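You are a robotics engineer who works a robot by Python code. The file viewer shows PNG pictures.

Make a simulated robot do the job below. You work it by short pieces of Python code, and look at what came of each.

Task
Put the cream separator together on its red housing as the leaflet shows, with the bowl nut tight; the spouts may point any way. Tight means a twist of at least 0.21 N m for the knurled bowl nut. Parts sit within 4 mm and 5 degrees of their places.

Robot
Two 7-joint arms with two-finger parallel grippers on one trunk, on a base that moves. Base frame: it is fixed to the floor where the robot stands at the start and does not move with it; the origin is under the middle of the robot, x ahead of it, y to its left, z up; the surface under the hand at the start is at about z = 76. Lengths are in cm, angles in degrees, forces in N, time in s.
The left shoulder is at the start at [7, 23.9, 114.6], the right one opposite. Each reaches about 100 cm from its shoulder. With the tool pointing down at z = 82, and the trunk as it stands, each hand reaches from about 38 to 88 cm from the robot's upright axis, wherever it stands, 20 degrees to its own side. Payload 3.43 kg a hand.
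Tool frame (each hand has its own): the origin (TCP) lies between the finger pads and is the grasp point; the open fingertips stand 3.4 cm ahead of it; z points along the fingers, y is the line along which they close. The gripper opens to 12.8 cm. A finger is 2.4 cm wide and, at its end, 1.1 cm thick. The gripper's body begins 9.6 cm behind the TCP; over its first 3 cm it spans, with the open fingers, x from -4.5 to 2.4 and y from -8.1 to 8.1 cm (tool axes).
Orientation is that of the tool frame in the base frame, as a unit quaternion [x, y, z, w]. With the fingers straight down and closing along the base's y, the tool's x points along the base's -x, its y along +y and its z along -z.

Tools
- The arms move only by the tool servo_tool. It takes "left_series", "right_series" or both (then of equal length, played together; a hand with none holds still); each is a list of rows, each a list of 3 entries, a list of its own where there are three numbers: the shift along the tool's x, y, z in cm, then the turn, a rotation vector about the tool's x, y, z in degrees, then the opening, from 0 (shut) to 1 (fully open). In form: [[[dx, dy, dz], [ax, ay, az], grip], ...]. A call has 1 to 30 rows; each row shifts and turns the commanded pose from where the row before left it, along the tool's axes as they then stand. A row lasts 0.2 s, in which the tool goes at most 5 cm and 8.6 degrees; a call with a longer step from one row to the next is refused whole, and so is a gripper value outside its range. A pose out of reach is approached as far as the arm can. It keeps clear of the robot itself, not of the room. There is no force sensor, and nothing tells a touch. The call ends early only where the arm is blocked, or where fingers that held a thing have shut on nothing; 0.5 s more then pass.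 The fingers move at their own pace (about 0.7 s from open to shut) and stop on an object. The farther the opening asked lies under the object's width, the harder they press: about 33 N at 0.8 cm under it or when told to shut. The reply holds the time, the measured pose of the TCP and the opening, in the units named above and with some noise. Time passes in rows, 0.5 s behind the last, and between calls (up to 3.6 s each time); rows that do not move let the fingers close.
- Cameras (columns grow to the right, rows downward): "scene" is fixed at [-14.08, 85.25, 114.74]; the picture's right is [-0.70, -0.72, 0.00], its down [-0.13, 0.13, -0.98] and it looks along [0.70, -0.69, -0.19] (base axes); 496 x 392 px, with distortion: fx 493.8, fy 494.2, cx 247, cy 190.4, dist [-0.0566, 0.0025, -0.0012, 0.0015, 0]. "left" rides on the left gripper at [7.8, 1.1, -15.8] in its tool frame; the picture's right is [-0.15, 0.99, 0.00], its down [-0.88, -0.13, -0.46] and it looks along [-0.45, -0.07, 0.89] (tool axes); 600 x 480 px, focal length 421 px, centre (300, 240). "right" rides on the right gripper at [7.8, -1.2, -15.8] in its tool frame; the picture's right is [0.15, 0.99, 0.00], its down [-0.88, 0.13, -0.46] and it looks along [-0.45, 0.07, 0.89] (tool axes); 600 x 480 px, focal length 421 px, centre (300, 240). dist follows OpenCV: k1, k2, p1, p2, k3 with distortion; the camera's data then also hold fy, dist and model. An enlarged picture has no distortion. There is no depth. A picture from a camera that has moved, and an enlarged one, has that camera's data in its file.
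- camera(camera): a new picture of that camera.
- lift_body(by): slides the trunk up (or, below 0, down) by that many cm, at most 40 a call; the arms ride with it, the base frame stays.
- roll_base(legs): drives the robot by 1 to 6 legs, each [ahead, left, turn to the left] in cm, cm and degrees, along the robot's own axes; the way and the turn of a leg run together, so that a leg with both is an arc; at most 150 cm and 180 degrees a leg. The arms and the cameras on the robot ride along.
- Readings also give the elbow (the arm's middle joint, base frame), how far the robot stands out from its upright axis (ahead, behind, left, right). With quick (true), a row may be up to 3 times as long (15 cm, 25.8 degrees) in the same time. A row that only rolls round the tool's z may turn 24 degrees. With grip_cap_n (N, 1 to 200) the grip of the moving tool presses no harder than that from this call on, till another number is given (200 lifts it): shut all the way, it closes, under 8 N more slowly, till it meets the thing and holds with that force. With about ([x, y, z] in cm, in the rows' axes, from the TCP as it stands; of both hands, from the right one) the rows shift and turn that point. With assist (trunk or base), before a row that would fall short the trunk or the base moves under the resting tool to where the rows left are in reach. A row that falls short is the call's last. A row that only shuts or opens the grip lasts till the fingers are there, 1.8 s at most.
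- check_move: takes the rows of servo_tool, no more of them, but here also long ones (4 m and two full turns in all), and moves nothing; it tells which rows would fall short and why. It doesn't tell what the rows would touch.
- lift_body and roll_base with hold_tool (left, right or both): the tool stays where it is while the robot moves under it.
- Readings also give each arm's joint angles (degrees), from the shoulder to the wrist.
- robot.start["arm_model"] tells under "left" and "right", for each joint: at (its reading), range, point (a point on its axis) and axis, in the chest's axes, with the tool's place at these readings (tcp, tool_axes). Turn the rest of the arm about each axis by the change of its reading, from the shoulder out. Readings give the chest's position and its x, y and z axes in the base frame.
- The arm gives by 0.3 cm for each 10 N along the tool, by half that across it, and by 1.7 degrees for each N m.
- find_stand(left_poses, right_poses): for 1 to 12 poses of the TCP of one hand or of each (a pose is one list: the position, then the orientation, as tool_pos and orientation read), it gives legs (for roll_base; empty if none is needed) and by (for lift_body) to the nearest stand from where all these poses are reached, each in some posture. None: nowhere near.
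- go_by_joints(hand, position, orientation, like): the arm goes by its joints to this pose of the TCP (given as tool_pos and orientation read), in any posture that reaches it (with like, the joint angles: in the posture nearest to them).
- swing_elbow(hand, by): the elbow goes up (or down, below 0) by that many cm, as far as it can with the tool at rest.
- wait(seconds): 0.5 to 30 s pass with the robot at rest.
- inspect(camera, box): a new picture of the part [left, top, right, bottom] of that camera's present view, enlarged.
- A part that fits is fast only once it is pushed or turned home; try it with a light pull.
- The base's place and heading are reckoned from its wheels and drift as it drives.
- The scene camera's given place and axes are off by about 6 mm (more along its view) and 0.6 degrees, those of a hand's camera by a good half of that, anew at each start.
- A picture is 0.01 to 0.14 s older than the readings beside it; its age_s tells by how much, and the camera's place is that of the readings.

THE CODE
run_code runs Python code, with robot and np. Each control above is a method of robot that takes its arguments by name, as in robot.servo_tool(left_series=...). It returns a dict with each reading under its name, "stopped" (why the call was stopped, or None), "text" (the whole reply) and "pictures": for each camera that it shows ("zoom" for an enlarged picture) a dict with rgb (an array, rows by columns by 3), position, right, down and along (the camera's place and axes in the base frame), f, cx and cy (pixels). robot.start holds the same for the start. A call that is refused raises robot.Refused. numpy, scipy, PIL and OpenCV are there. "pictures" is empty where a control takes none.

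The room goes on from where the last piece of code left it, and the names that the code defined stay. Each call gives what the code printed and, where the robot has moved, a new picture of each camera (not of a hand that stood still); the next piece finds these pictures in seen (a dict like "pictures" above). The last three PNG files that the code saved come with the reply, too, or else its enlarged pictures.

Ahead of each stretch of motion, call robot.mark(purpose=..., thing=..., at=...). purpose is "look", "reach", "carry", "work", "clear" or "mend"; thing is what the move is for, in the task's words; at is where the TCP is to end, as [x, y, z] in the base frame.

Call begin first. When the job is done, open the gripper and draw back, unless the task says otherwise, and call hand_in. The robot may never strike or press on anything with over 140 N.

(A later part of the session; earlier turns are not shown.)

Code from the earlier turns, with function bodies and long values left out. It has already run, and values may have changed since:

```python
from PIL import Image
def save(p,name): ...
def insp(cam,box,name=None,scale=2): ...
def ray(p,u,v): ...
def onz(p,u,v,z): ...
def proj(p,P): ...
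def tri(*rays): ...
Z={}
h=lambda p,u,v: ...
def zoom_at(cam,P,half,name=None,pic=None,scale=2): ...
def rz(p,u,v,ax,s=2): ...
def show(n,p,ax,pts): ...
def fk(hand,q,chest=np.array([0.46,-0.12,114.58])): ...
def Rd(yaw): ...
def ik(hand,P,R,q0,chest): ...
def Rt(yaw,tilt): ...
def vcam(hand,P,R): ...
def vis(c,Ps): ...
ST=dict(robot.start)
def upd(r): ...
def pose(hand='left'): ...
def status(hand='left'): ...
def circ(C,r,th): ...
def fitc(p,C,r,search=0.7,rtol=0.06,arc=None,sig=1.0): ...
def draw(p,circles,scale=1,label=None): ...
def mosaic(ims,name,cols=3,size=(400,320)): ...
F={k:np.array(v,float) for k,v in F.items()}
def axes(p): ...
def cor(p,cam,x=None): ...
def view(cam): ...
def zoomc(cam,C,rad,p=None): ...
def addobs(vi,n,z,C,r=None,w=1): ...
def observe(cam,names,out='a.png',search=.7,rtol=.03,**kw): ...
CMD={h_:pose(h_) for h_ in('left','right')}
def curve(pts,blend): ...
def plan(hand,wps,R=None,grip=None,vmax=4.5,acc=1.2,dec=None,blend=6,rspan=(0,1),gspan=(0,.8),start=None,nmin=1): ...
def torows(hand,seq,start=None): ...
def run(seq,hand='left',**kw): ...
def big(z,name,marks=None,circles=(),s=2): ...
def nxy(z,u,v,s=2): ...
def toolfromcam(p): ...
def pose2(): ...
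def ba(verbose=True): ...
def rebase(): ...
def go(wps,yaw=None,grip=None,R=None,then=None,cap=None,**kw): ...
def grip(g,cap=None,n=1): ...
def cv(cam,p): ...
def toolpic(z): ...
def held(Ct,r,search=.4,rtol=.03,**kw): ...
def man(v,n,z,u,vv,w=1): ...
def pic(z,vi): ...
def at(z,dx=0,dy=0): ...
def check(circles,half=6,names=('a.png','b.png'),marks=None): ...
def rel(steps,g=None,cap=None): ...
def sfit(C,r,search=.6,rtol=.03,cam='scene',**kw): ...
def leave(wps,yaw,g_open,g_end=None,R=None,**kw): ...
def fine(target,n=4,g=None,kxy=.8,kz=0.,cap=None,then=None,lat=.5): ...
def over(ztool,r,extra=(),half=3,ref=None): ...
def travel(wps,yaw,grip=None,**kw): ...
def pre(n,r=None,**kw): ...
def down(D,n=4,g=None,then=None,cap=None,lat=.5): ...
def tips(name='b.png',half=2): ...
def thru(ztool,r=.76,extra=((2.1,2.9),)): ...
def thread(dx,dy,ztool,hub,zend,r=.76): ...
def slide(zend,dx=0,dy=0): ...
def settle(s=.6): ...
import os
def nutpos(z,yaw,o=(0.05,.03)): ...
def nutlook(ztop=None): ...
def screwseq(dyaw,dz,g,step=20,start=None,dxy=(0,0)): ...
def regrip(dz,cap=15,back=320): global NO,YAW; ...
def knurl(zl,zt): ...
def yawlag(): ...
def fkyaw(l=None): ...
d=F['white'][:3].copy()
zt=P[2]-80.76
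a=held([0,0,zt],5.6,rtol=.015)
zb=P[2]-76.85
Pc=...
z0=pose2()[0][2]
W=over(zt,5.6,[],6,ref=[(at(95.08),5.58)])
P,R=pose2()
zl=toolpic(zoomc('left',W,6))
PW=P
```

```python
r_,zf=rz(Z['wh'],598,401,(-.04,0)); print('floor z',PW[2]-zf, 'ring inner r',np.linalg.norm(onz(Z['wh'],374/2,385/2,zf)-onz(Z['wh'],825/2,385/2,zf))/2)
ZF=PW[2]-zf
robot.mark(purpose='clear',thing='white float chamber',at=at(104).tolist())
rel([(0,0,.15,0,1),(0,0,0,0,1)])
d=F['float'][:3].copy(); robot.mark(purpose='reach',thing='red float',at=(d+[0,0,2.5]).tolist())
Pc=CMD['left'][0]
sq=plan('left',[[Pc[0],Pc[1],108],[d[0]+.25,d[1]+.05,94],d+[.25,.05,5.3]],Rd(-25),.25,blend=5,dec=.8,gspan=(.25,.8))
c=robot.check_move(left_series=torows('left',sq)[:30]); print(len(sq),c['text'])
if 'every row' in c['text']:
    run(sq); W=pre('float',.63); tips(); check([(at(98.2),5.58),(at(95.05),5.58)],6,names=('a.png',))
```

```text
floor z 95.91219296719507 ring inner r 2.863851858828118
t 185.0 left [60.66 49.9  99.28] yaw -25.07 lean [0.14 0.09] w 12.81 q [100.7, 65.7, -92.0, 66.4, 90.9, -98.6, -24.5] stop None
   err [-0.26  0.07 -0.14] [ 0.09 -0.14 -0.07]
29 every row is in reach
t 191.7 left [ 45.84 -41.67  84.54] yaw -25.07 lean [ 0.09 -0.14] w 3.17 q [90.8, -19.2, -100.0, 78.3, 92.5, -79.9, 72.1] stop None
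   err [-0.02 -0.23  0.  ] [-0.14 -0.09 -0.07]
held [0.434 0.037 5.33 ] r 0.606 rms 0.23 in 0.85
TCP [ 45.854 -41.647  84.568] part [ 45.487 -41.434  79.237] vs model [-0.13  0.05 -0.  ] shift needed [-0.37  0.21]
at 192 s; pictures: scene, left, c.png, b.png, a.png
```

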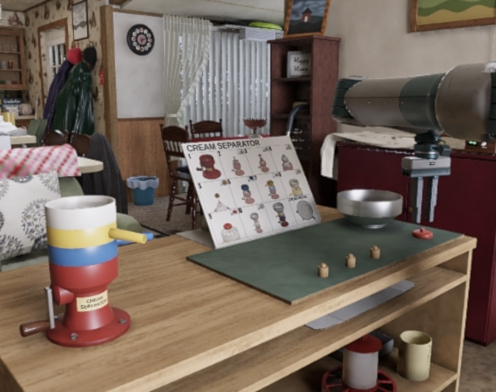

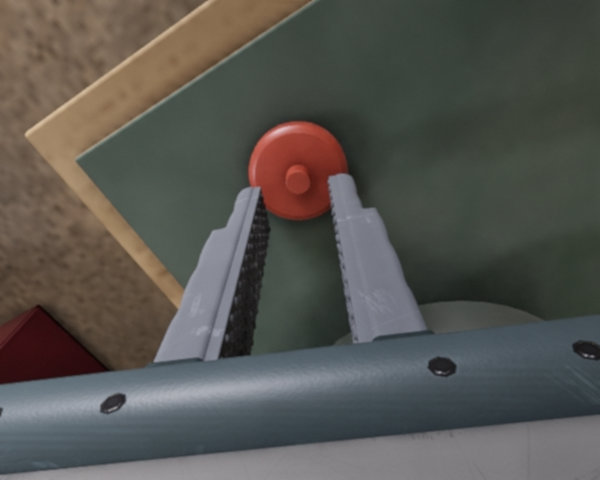

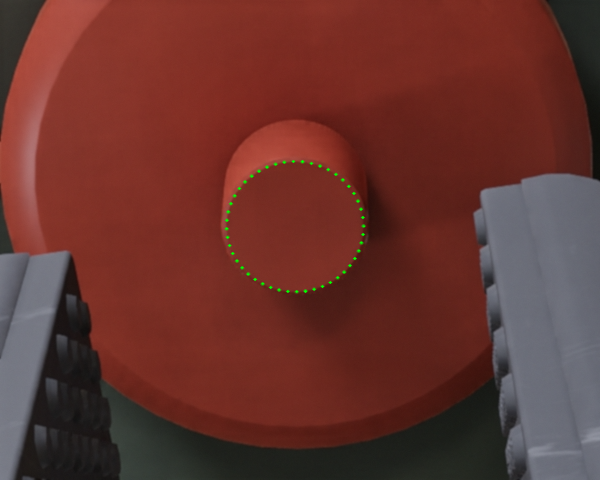

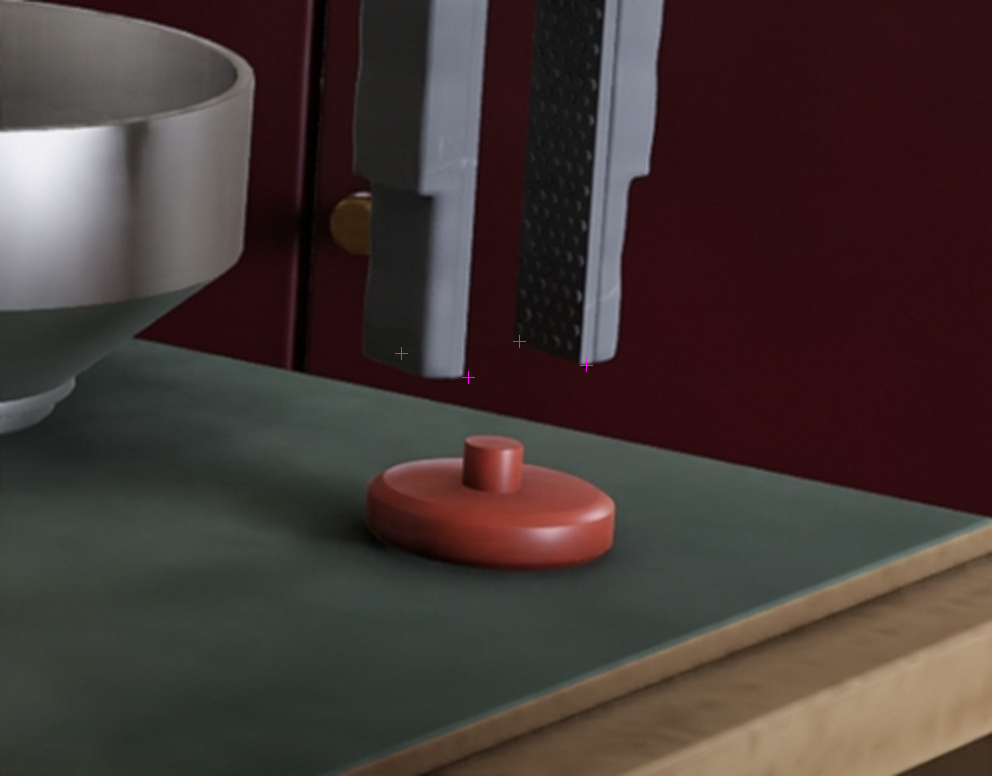

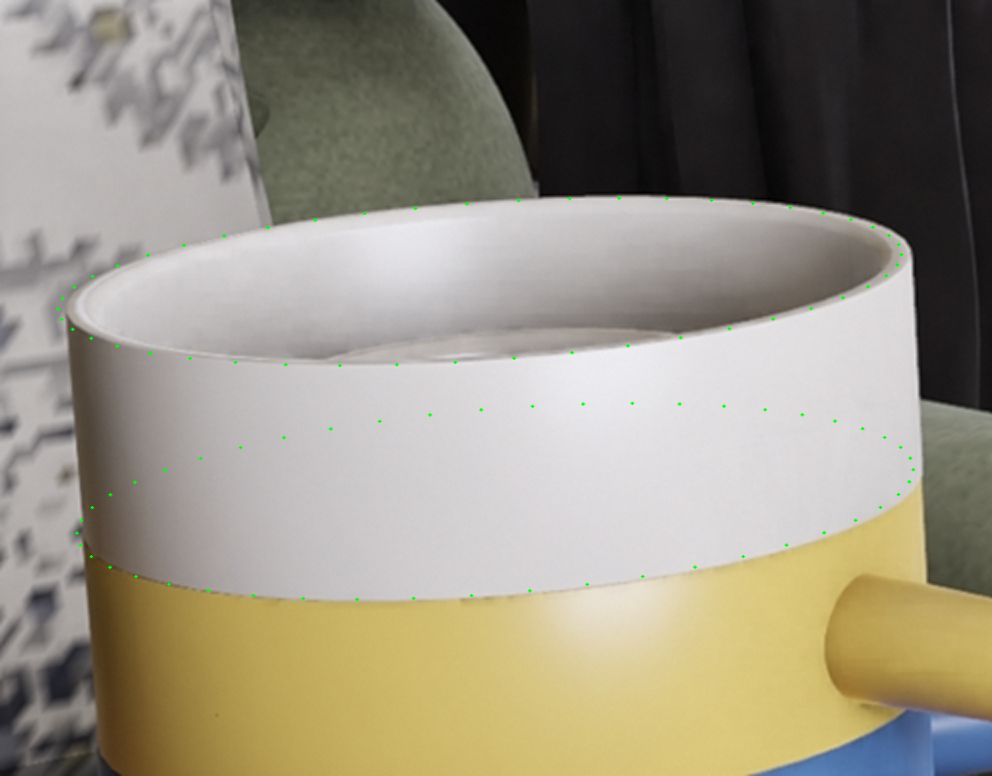

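```python
down([-.28,.16,-2.78],n=4,g=.2,then=0,cap=15); P,R=pose2(); zt=P[2]-79.24; a=held([0,0,zt],.61); zb=P[2]-76.85; print(zt,zb)
if 1.0<ST['left_width']<1.4:
    robot.mark(purpose='carry',thing='red float',at=at(100.8).tolist())
    Pc=CMD['left'][0]; o=np.array([.05,-.03,0])-Rd(-25)@[a[0][0],0,0]
    travel([[Pc[0],Pc[1],93],at(107,-3,-17),at(107,*o[:2]),at(ZF+1.9+zb,*o[:2])],-25,blend=5,dec=.6)
    W=over(zt,.61,[(1.25,2.72)],6,ref=[(at(98.2),5.58)])
    P,R=pose2(); n=held([0,0,P[2]-98.2],5.58,rtol=.012); c=held([0,0,zt],.61); print('shift needed',R@((n[0]-c[0])*[1,1,0])); Image.fromarray(n[2]).save('c.png')
```

```text
t 193.8 left [ 45.3  -41.43  81.6 ] yaw -24.96 lean [-0.09  0.14] w 1.24 q [88.2, -19.3, -101.9, 78.3, 90.5, -78.5, 72.7] stop None
   err [-0.28 -0.15 -0.16] [0.14 0.09 0.04]
held [-0.157 -0.03   2.409] r 0.619 rms 0.57 in 0.57
2.409275646791727 4.7992756467917275
t 200.8 left [ 60.67  49.81 102.51] yaw -24.96 lean [ 0.09 -0.14] w 1.18 q [103.5, 64.7, -91.3, 64.6, 90.7, -102.0, -25.2] stop None
   err [-0.12 -0.08 -0.1 ] [-0.14 -0.09  0.04]
held [-0.154 -0.048  2.409] r 0.605 rms 0.53 in 0.51
TCP [ 60.694  49.735 102.519] part [ 60.818  49.621 100.11 ] off [-0.06 -0.23]
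held [-0.113 -0.037  4.319] r 5.584 rms 0.49 in 0.68
held [-0.155 -0.048  2.409] r 0.605 rms 0.50 in 0.48
shift needed [-0.033  0.027 -0.   ]
at 201 s; pictures: scene, left, a.png, b.png, c.png
```

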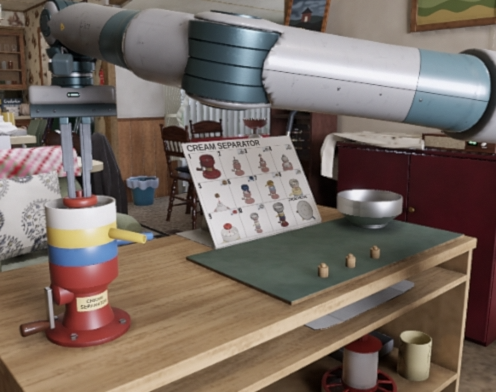

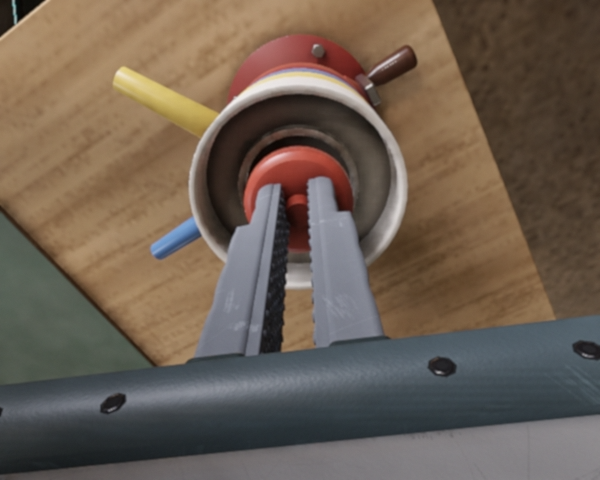

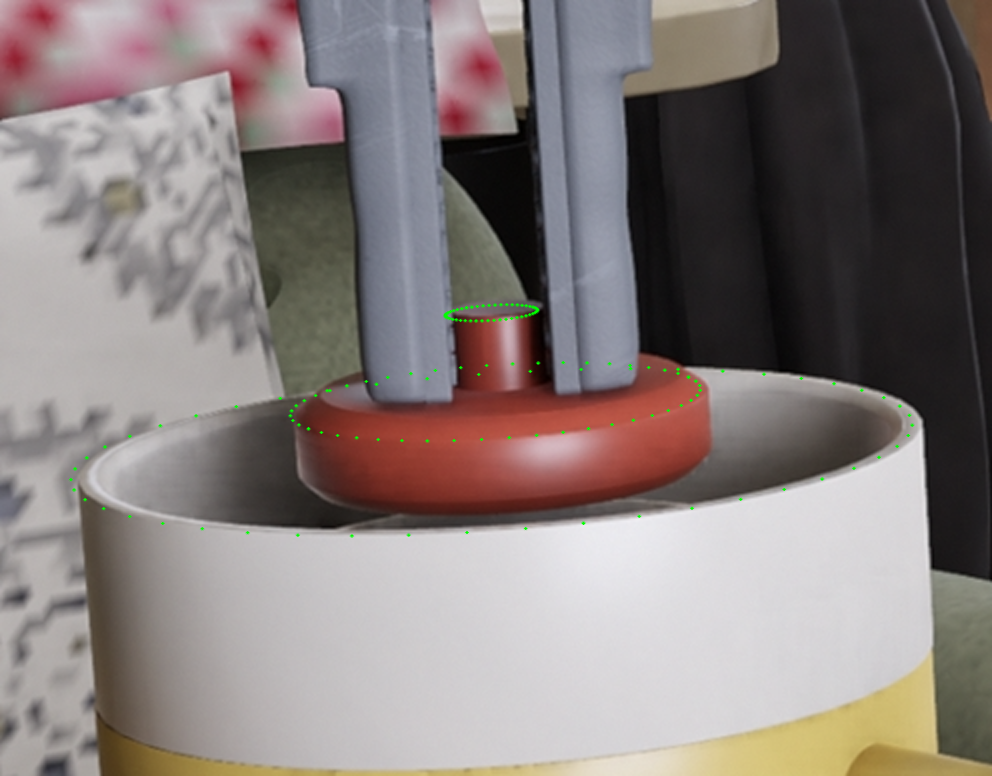

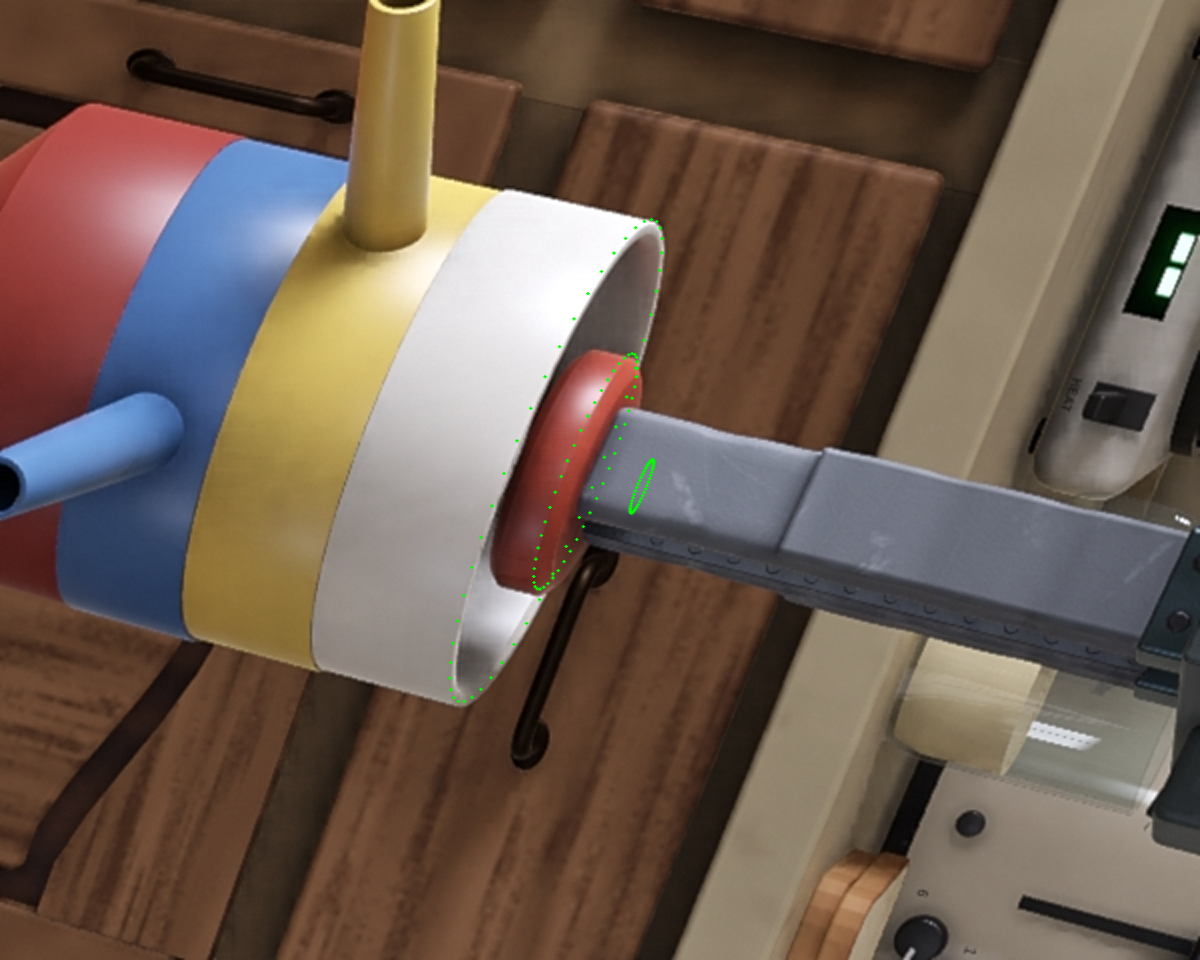

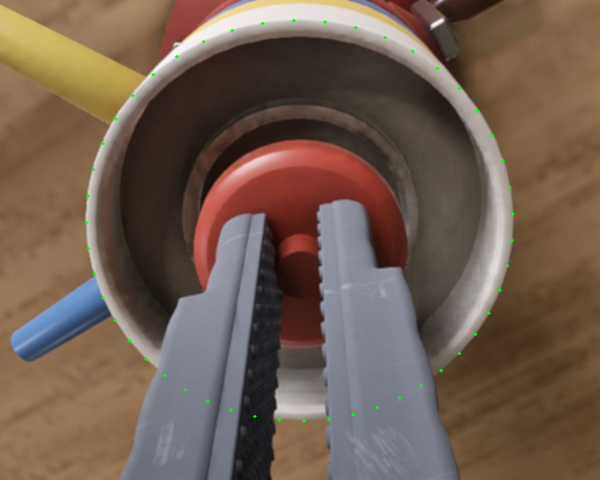

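```python
z0=pose2()[0][2]
rel([(-.02,.03,-.6),(0,0,-.55),(0,0,-.4),(0,0,-.3),(0,0,-.2)]); print('sank',z0-pose2()[0][2],'of 2.05')
W=over(zt,.61,[(1.25,2.72)],6,ref=[(at(98.2),5.58)]); big(toolpic(zoomc('left',W,5)),'c.png')
```

```text
t 202.0 left [ 60.57  49.7  100.6 ] yaw -24.96 lean [ 0.22 -0.05] w 1.19 q [101.5, 65.6, -91.1, 66.3, 90.7, -100.1, -24.4] stop None
   err [-0.2  -0.22  0.04] [-0.05 -0.22  0.04]
sank 1.9071416888505581 of 2.05
held [-0.154 -0.051  2.409] r 0.601 rms 0.56 in 0.51
TCP [ 60.516  49.639 100.612] part [60.645 49.523 98.203] off [-0.24 -0.33]
at 202 s; pictures: scene, left, a.png, b.png, c.png
```

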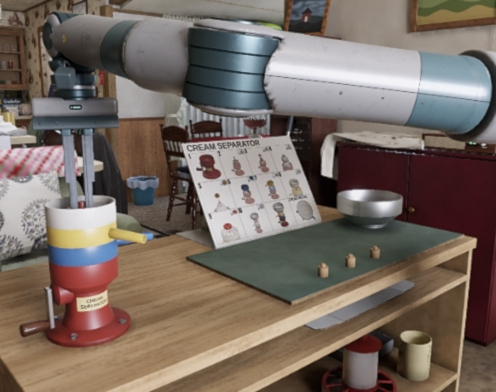

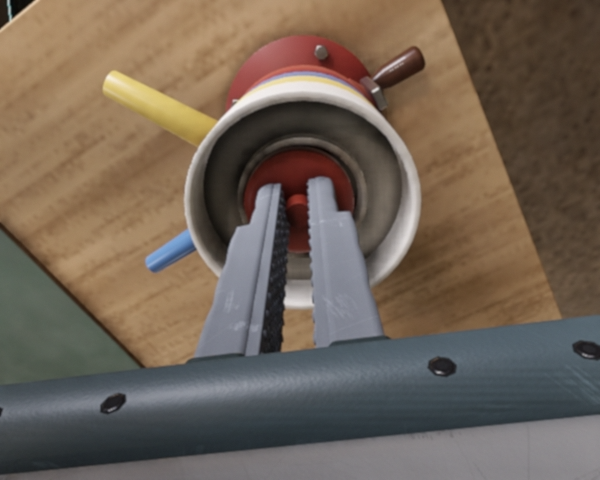

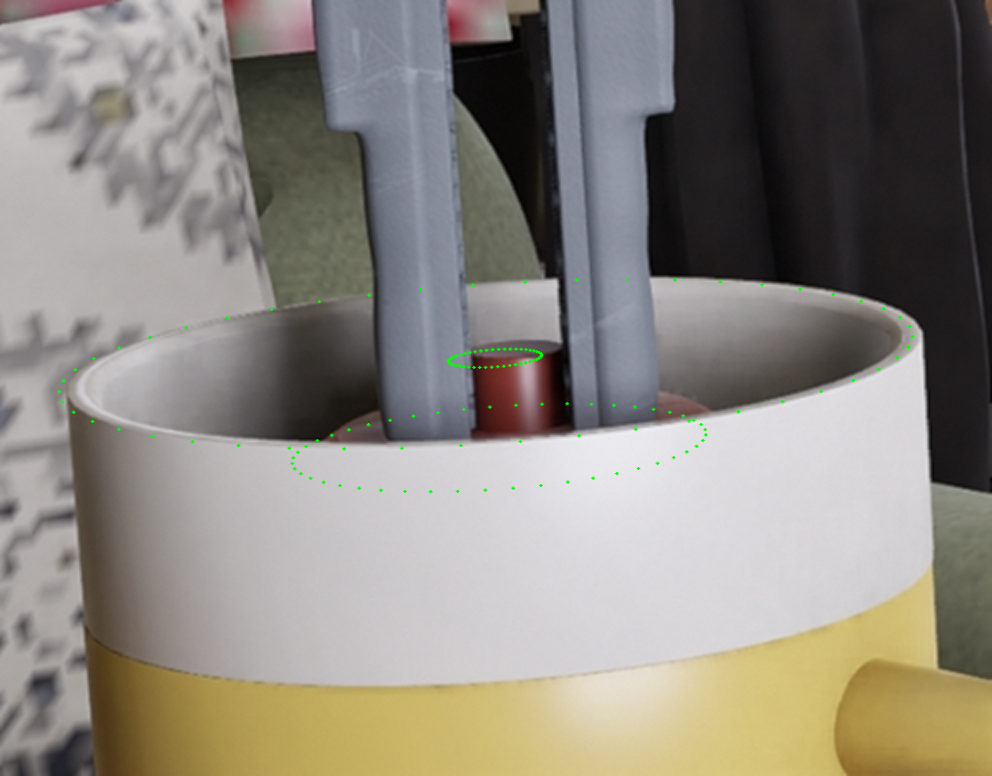

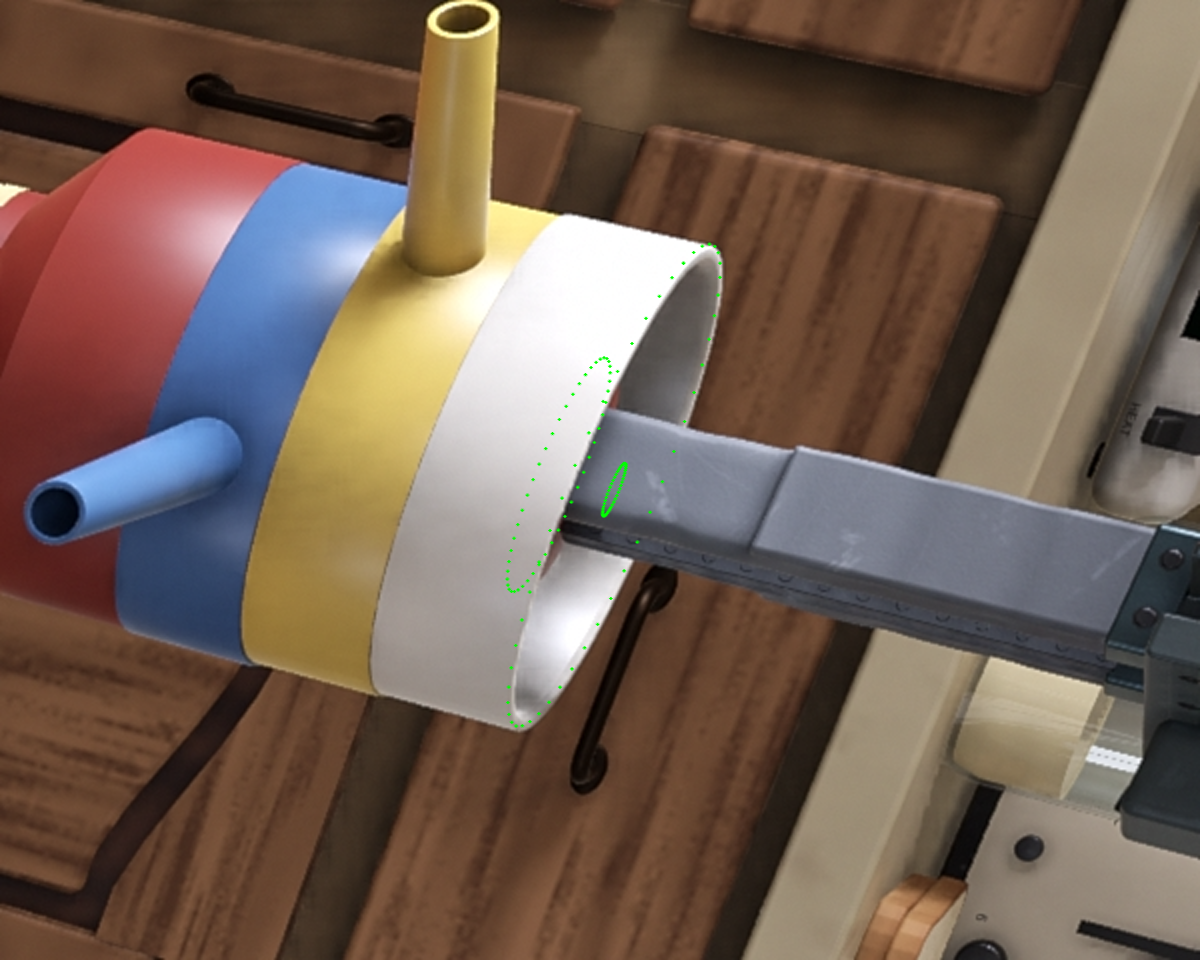

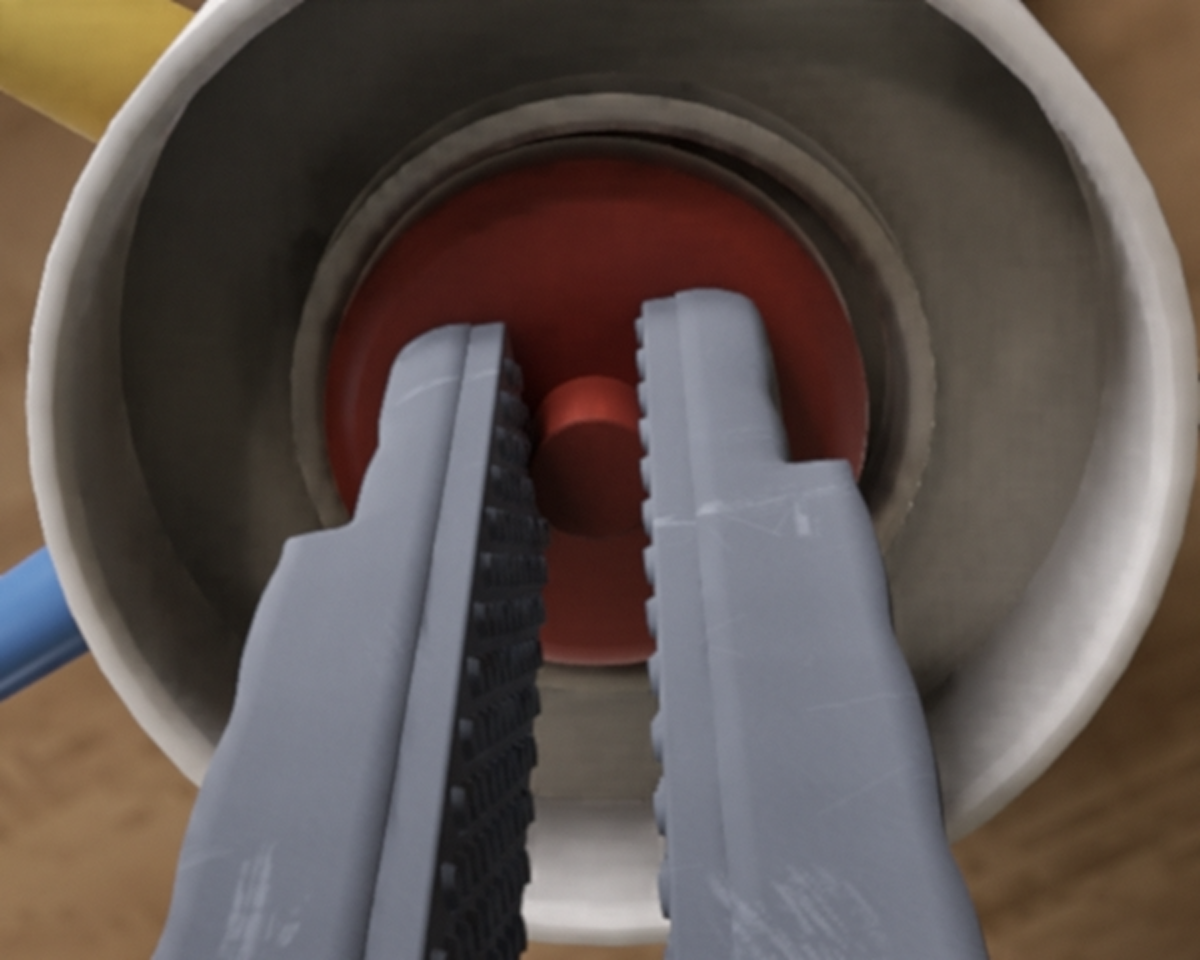

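```python
rel([(.06,.1,.1),(.06,.1,0)])
W=over(zt,.61,[(1.25,2.72)],6,ref=[(at(98.2),5.58)]); big(toolpic(zoomc('left',W,5)),'c.png',s=1); os.remove('b.png')
zt_=zoomc('scene',F['tank'][:3]-[0,0,4],10.5); big(zt_,'b.png'); Z['tankS']=zt_
```

```text
t 202.8 left [ 60.82  49.88 100.69] yaw -24.96 lean [ 0.09 -0.14] w 1.18 q [101.4, 65.1, -91.1, 65.1, 90.6, -100.2, -25.1] stop None
   err [-0.07 -0.24  0.03] [-0.14 -0.09  0.04]
held [-0.155 -0.049  2.409] r 0.603 rms 0.58 in 0.48
TCP [ 60.793  49.92  100.713] part [60.917 49.804 98.304] off [ 0.04 -0.05]
at 203 s; pictures: scene, a.png, c.png, b.png
```

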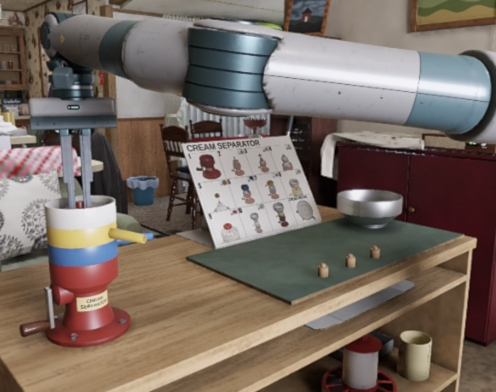

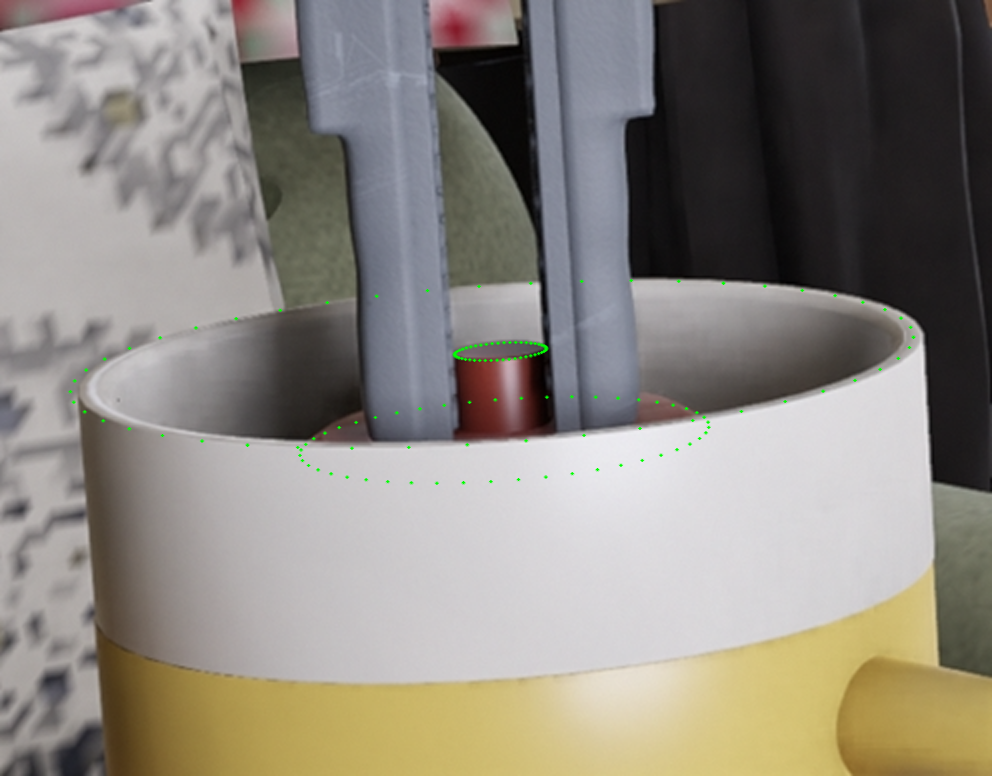

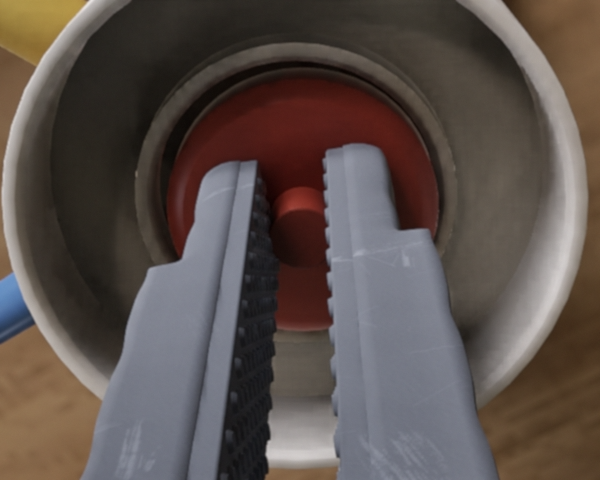

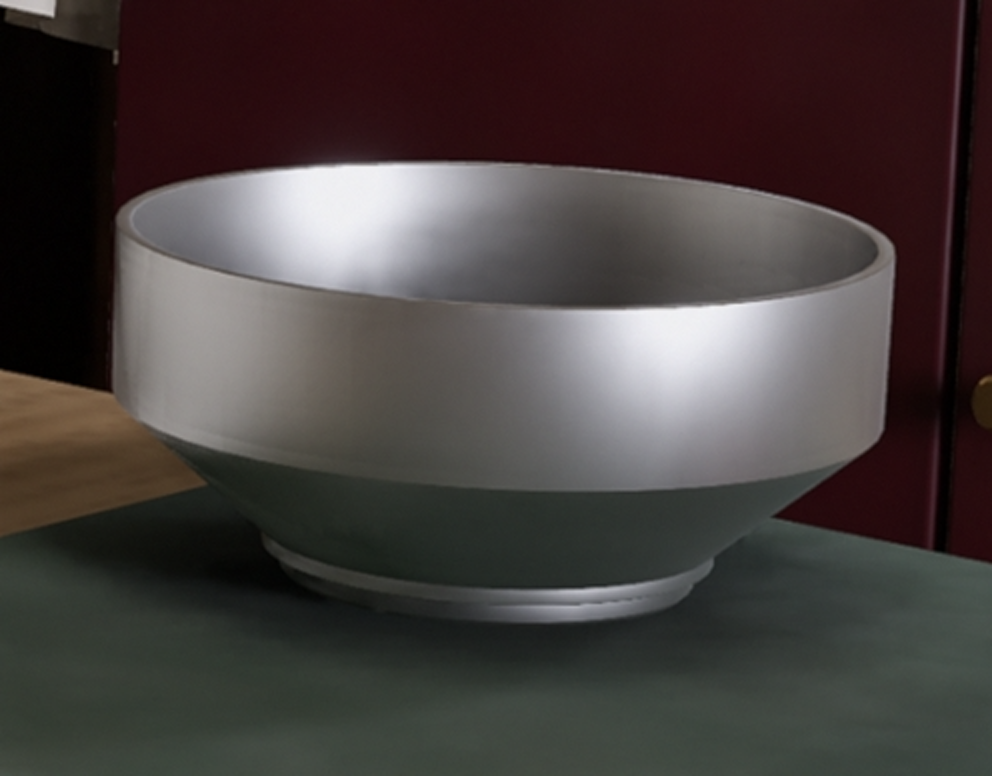

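```python
T=F['tank'][:3].copy()
show('tank',Z['tankS'],T,[(116,218),(896,250),(113,395),(886,430),(260,528),(716,556),(262,542),(714,570),(278,566),(693,592)])
RG=9.6; G=np.array([T[0]-RG,T[1],85.3])
seq=[(at(107),Rd(-25),.25),(G+[0,0,12],Rd(-90),.3),(G,Rd(-90),.3),(G+[0,0,12],Rd(-90),0),(at(110.5,-RG,-20),Rd(-90),0),(at(110.5,-RG),Rd(-90),0),(at(106,-RG),Rd(-90),0)]
c=robot.check_move(left_series=torows('left',seq)); print(c['text'])
if 'every row' in c['text']:
    robot.mark(purpose='clear',thing='red float',at=at(104).tolist())
    grip(.25)
    big(toolpic(zoomc('left',at(97.5),5)),'a.png',s=1); fl=zoomc('scene',at(98),6); big(fl,'b.png',None,[(at(98.25),.61),(at(98.2),5.58)],s=1)
    robot.mark(purpose='reach',thing='milk tank',at=G.tolist())
    Pc=CMD['left'][0]
    travel([[Pc[0],Pc[1],108],G+[.2,.1,14],G+[.2,.1,6]],-90,.3,blend=5,dec=.8,rspan=(.08,.85))
    P,R=pose2(); print(P); W=pre('tank',9.8,rtol=.008)
```

```text
tank [(9.6, 85.87), (9.5, 85.91), (9.54, 81.23), (9.5, 81.34), (5.72, 77.84), (5.59, 77.77), (5.66, 77.47), (5.56, 77.4), (5.23, 76.85), (5.07, 76.79)]
every row is in reach
t 203.3 left [ 60.82  49.86 100.69] yaw -24.96 lean [ 0.11 -0.02] w 3.2 q [101.4, 65.1, -91.1, 65.2, 90.5, -100.2, -25.1] stop None
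   err [-0.07 -0.26  0.03] [-0.02 -0.11  0.04]
t 210.0 left [ 54.1  -42.6   91.05] yaw -90.00 lean [ 0.08 -0.08] w 3.79 q [93.4, -21.1, -93.5, 60.9, 94.8, -87.1, -8.2] stop None
   err [-0.1  -0.07 -0.25] [-0.08 -0.08 -0.  ]
[ 54.17  -42.654  91.056]
held [0.108 9.433 5.199] r 9.669 rms 0.56 in 0.38
TCP [ 54.17  -42.654  91.056] part [ 63.608 -42.534  85.867] vs model [ 0.01  0.1  -0.  ] shift needed [9.44 0.12]
at 210 s; pictures: scene, left, a.png, b.png, c.png
```

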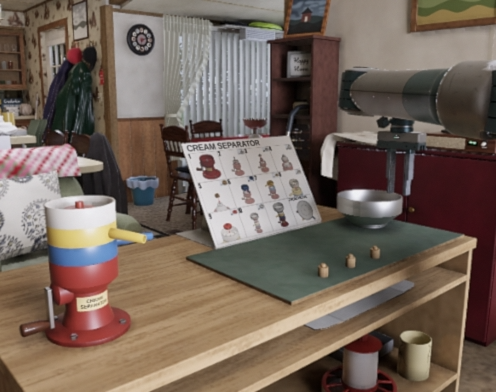

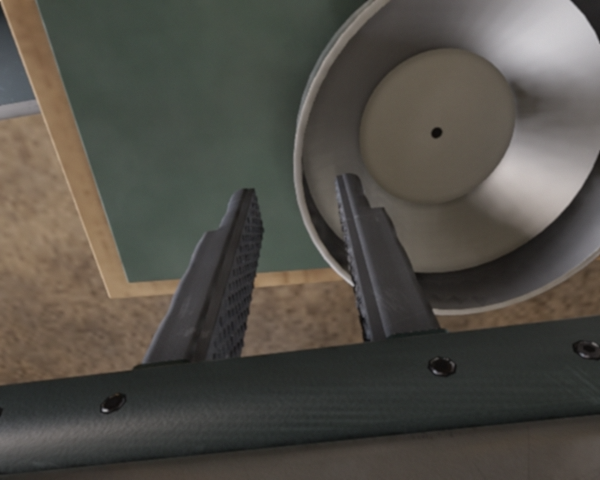

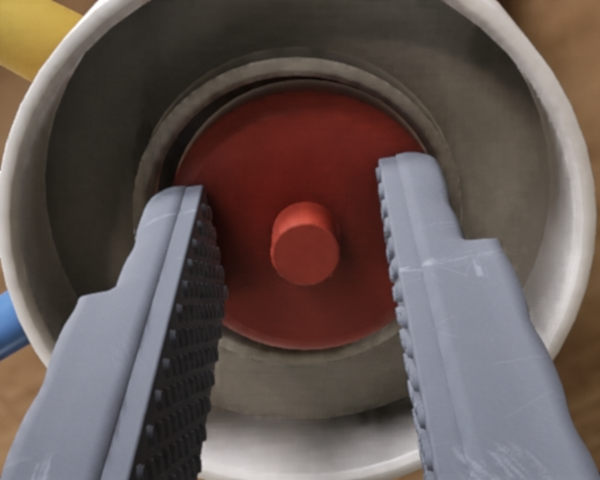

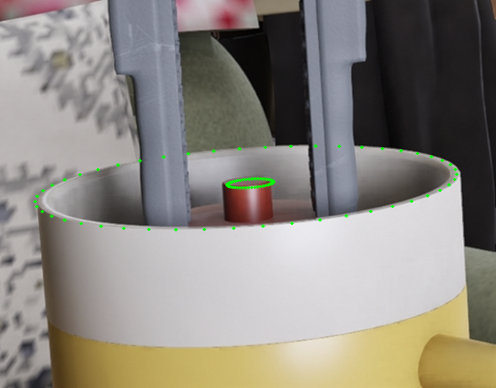

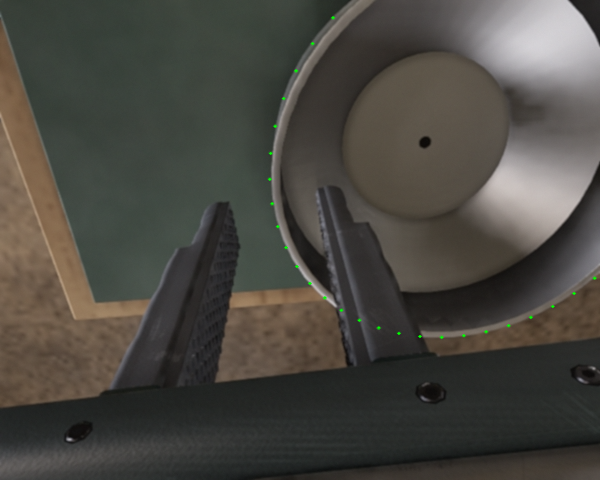

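```python
p=cor(robot.camera(camera='left')['pictures']['left'],'left'); print('hole',rz(p,436.5,132.5,W,1))
down([0,.08,-5.7],n=5,g=.18,then=0,cap=200); P,R=pose2(); PG,RGm=P.copy(),R.copy()
zt=P[2]-85.87; zb=P[2]-76.82
a=held([0,9.43,zt],9.6,rtol=.008); Image.fromarray(a[2]).save('a.png')
b=held([0,9.43,P[2]-78.3],.3,search=.9,rtol=.2); Image.fromarray(b[2]).save('c.png'); HOLE0=b[0]
big(zoomc('scene',T-[0,0,4],10.5),'b.png',None,[(T,9.58)])
```

```text
hole (0.1, 78.71)
t 212.1 left [ 54.08 -42.43  85.62] yaw -89.76 lean [0.49 0.  ] w 0.36 q [88.4, -21.3, -96.3, 60.8, 90.8, -83.9, -7.7] stop None
   err [-0.12  0.02  0.02] [ 0.   -0.49  0.24]
held [ 0.462  9.427 -0.283] r 9.581 rms 0.58 in 0.19
held [-0.273  9.274  7.287] r 0.393 rms 0.09 in 1.00
at 212 s; pictures: scene, left, a.png, c.png, b.png
```

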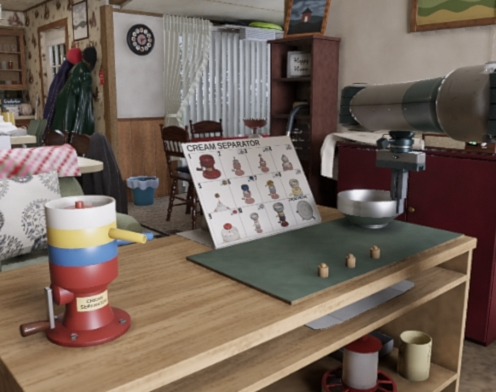

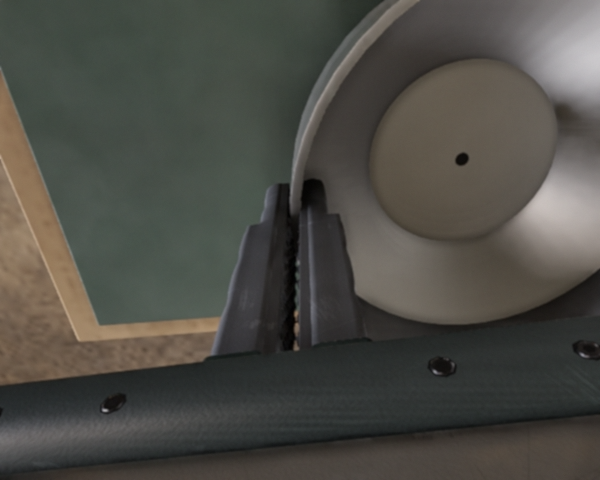

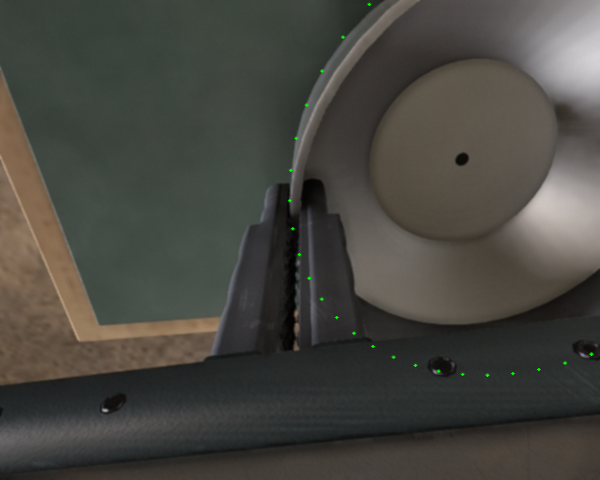

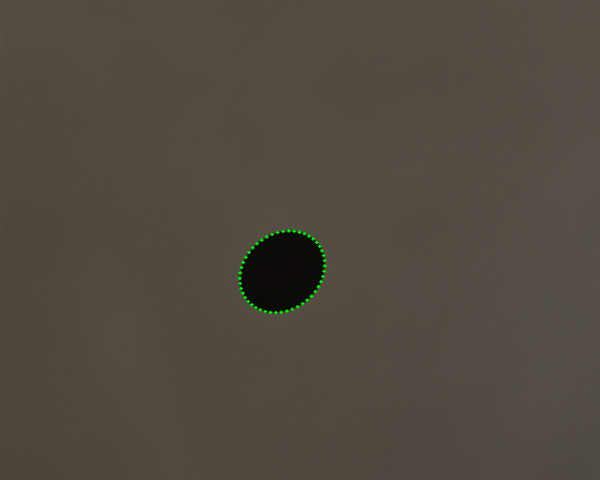

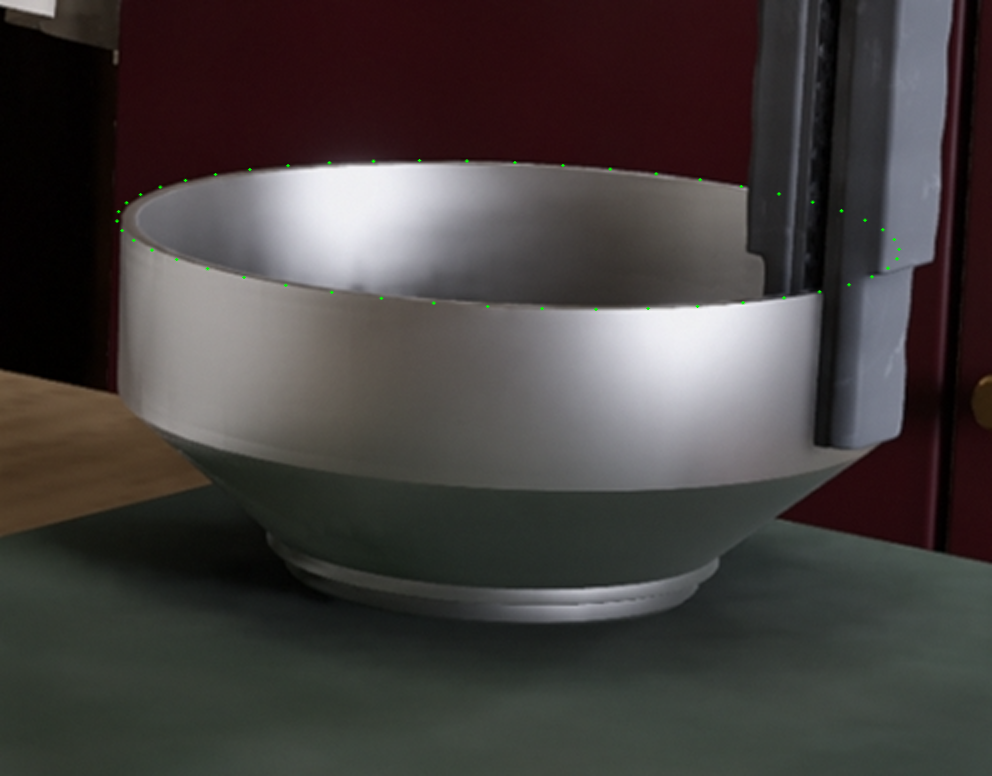

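```python
robot.mark(purpose='carry',thing='milk tank',at=at(106.3,-9.3).tolist())
Pc=CMD['left'][0]
travel([Pc+[0,0,8]],-90,acc=.7,dec=1.0)
b=held([-.2,9.27,7.287],.39,search=.9,rtol=.1)
def tiltfit(cams,C,r):
    """3D pose of a rim from edges in several cameras"""
    zs=[zoomc(c,C,r+1.5) for c in cams]; return zs
P,R=pose2(); C=P+R@RGm.T@(T+[-.14,-.03,0]-PG); print(C)
big(zoomc('scene',C-[0,0,4],10.5),'a.png',None,[(C,9.56),(C-[0,0,9.05],5.15)]); big(zoomc('right',C-[0,0,2],11),'b.png',None,[(C,9.56)])
```

```text
t 214.3 left [ 53.94 -42.56  93.62] yaw -89.84 lean [-0.16 -0.16] w 0.36 q [95.4, -21.1, -91.4, 60.9, 95.9, -89.2, -8.1] stop None
   err [-0.26 -0.11  0.02] [-0.16  0.16  0.16]
held [-0.304  9.24   7.287] r 0.393 rms 0.12 in 1.00
[ 63.4   -42.789  93.829]
at 214 s; pictures: scene, left, a.png, b.png
```

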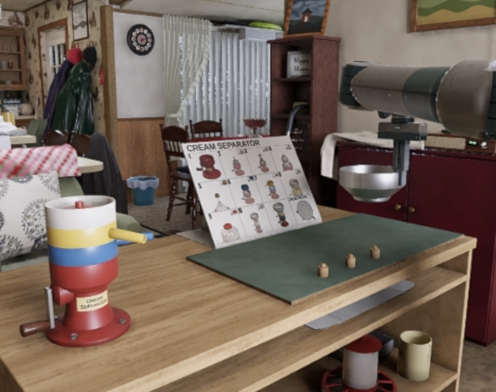

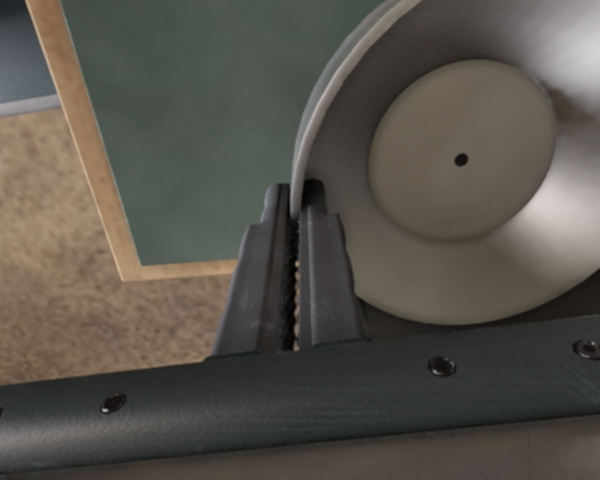

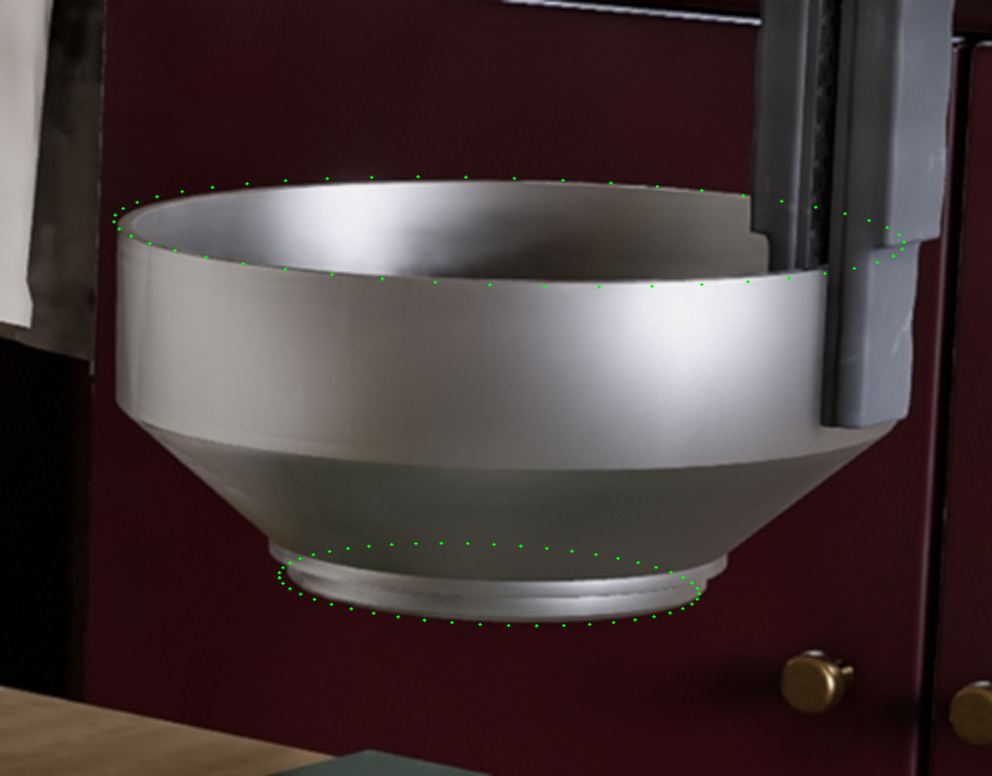

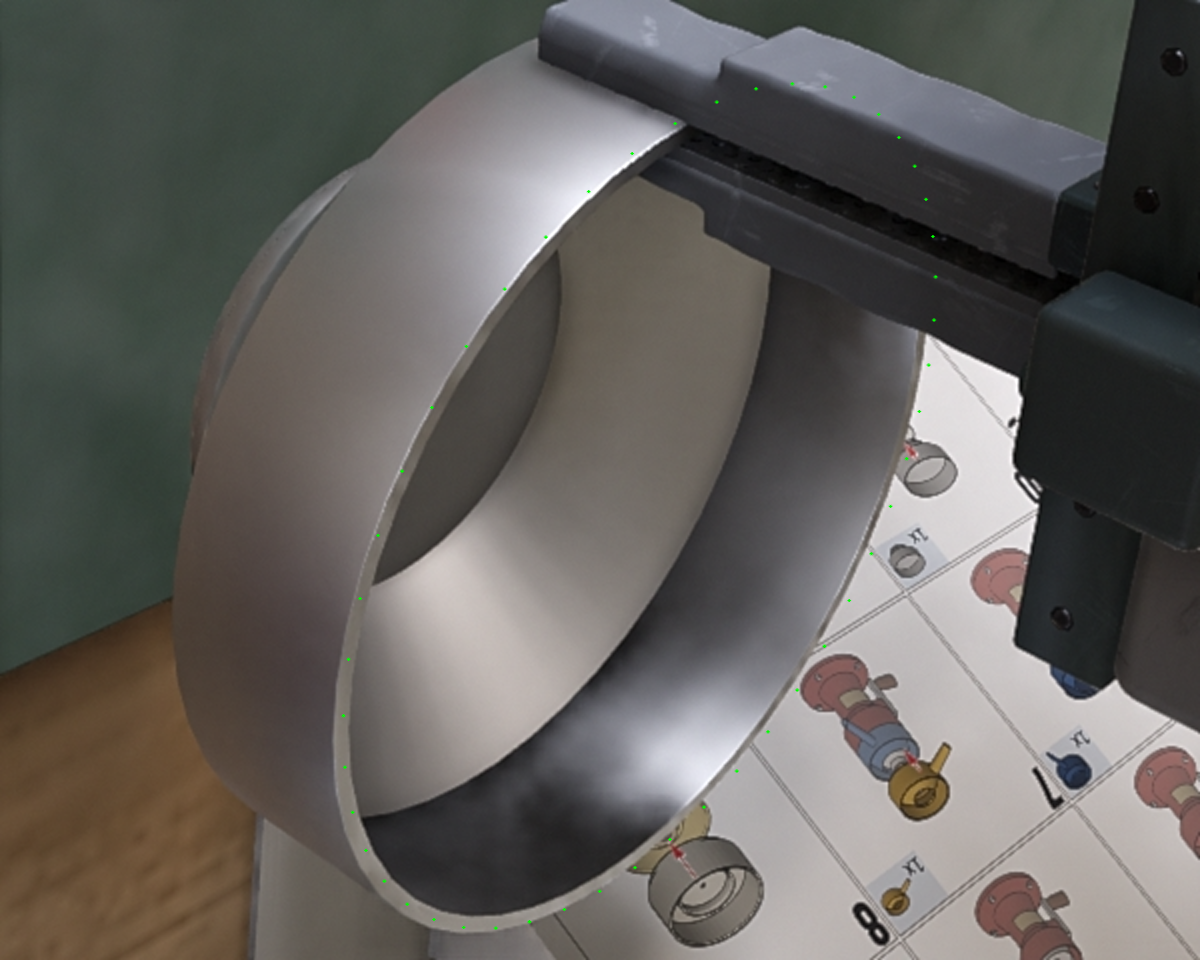

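```python
Pc=CMD['left'][0]; o=(-9.25+.05,.25)
sq=plan('left',[Pc+[0,3,7],at(111,o[0],-20),at(111,*o),at(108.1,*o)],Rd(-90),blend=5,acc=.8,dec=.5,vmax=4.2)
c=robot.check_move(left_series=torows('left',sq[::2]+[sq[-1]])); print(len(sq),c['text'])
if 'every row' in c['text']:
    run(sq); b=held([-.2,9.27,7.287],.39,search=.9,rtol=.1); P,R=pose2(); print(P,P+R@[-.25,9.25,8.8])
    circles=[(at(98.2),5.58),(at(P[2]-8.8+.62),5.6),(at(P[2]-8.8),5.15)]; check(circles,6)
    big(zoomc('scene',at(103),11),'c.png',None,[(at(P[2]+.25),9.56)])
```

```text
31 every row is in reach
t 222.4 left [ 51.42  50.07 107.87] yaw -89.84 lean [-0.08 -0.24] w 0.36 q [110.7, 75.6, -88.8, 80.7, 91.9, -111.7, -84.4] stop None
   err [-0.26 -0.03 -0.23] [-0.24  0.08  0.16]
held [-0.308  9.239  7.287] r 0.391 rms 0.12 in 1.00
[ 51.412  49.976 107.952] [60.647 49.727 99.136]
at 222 s; pictures: scene, left, a.png, b.png, c.png
```

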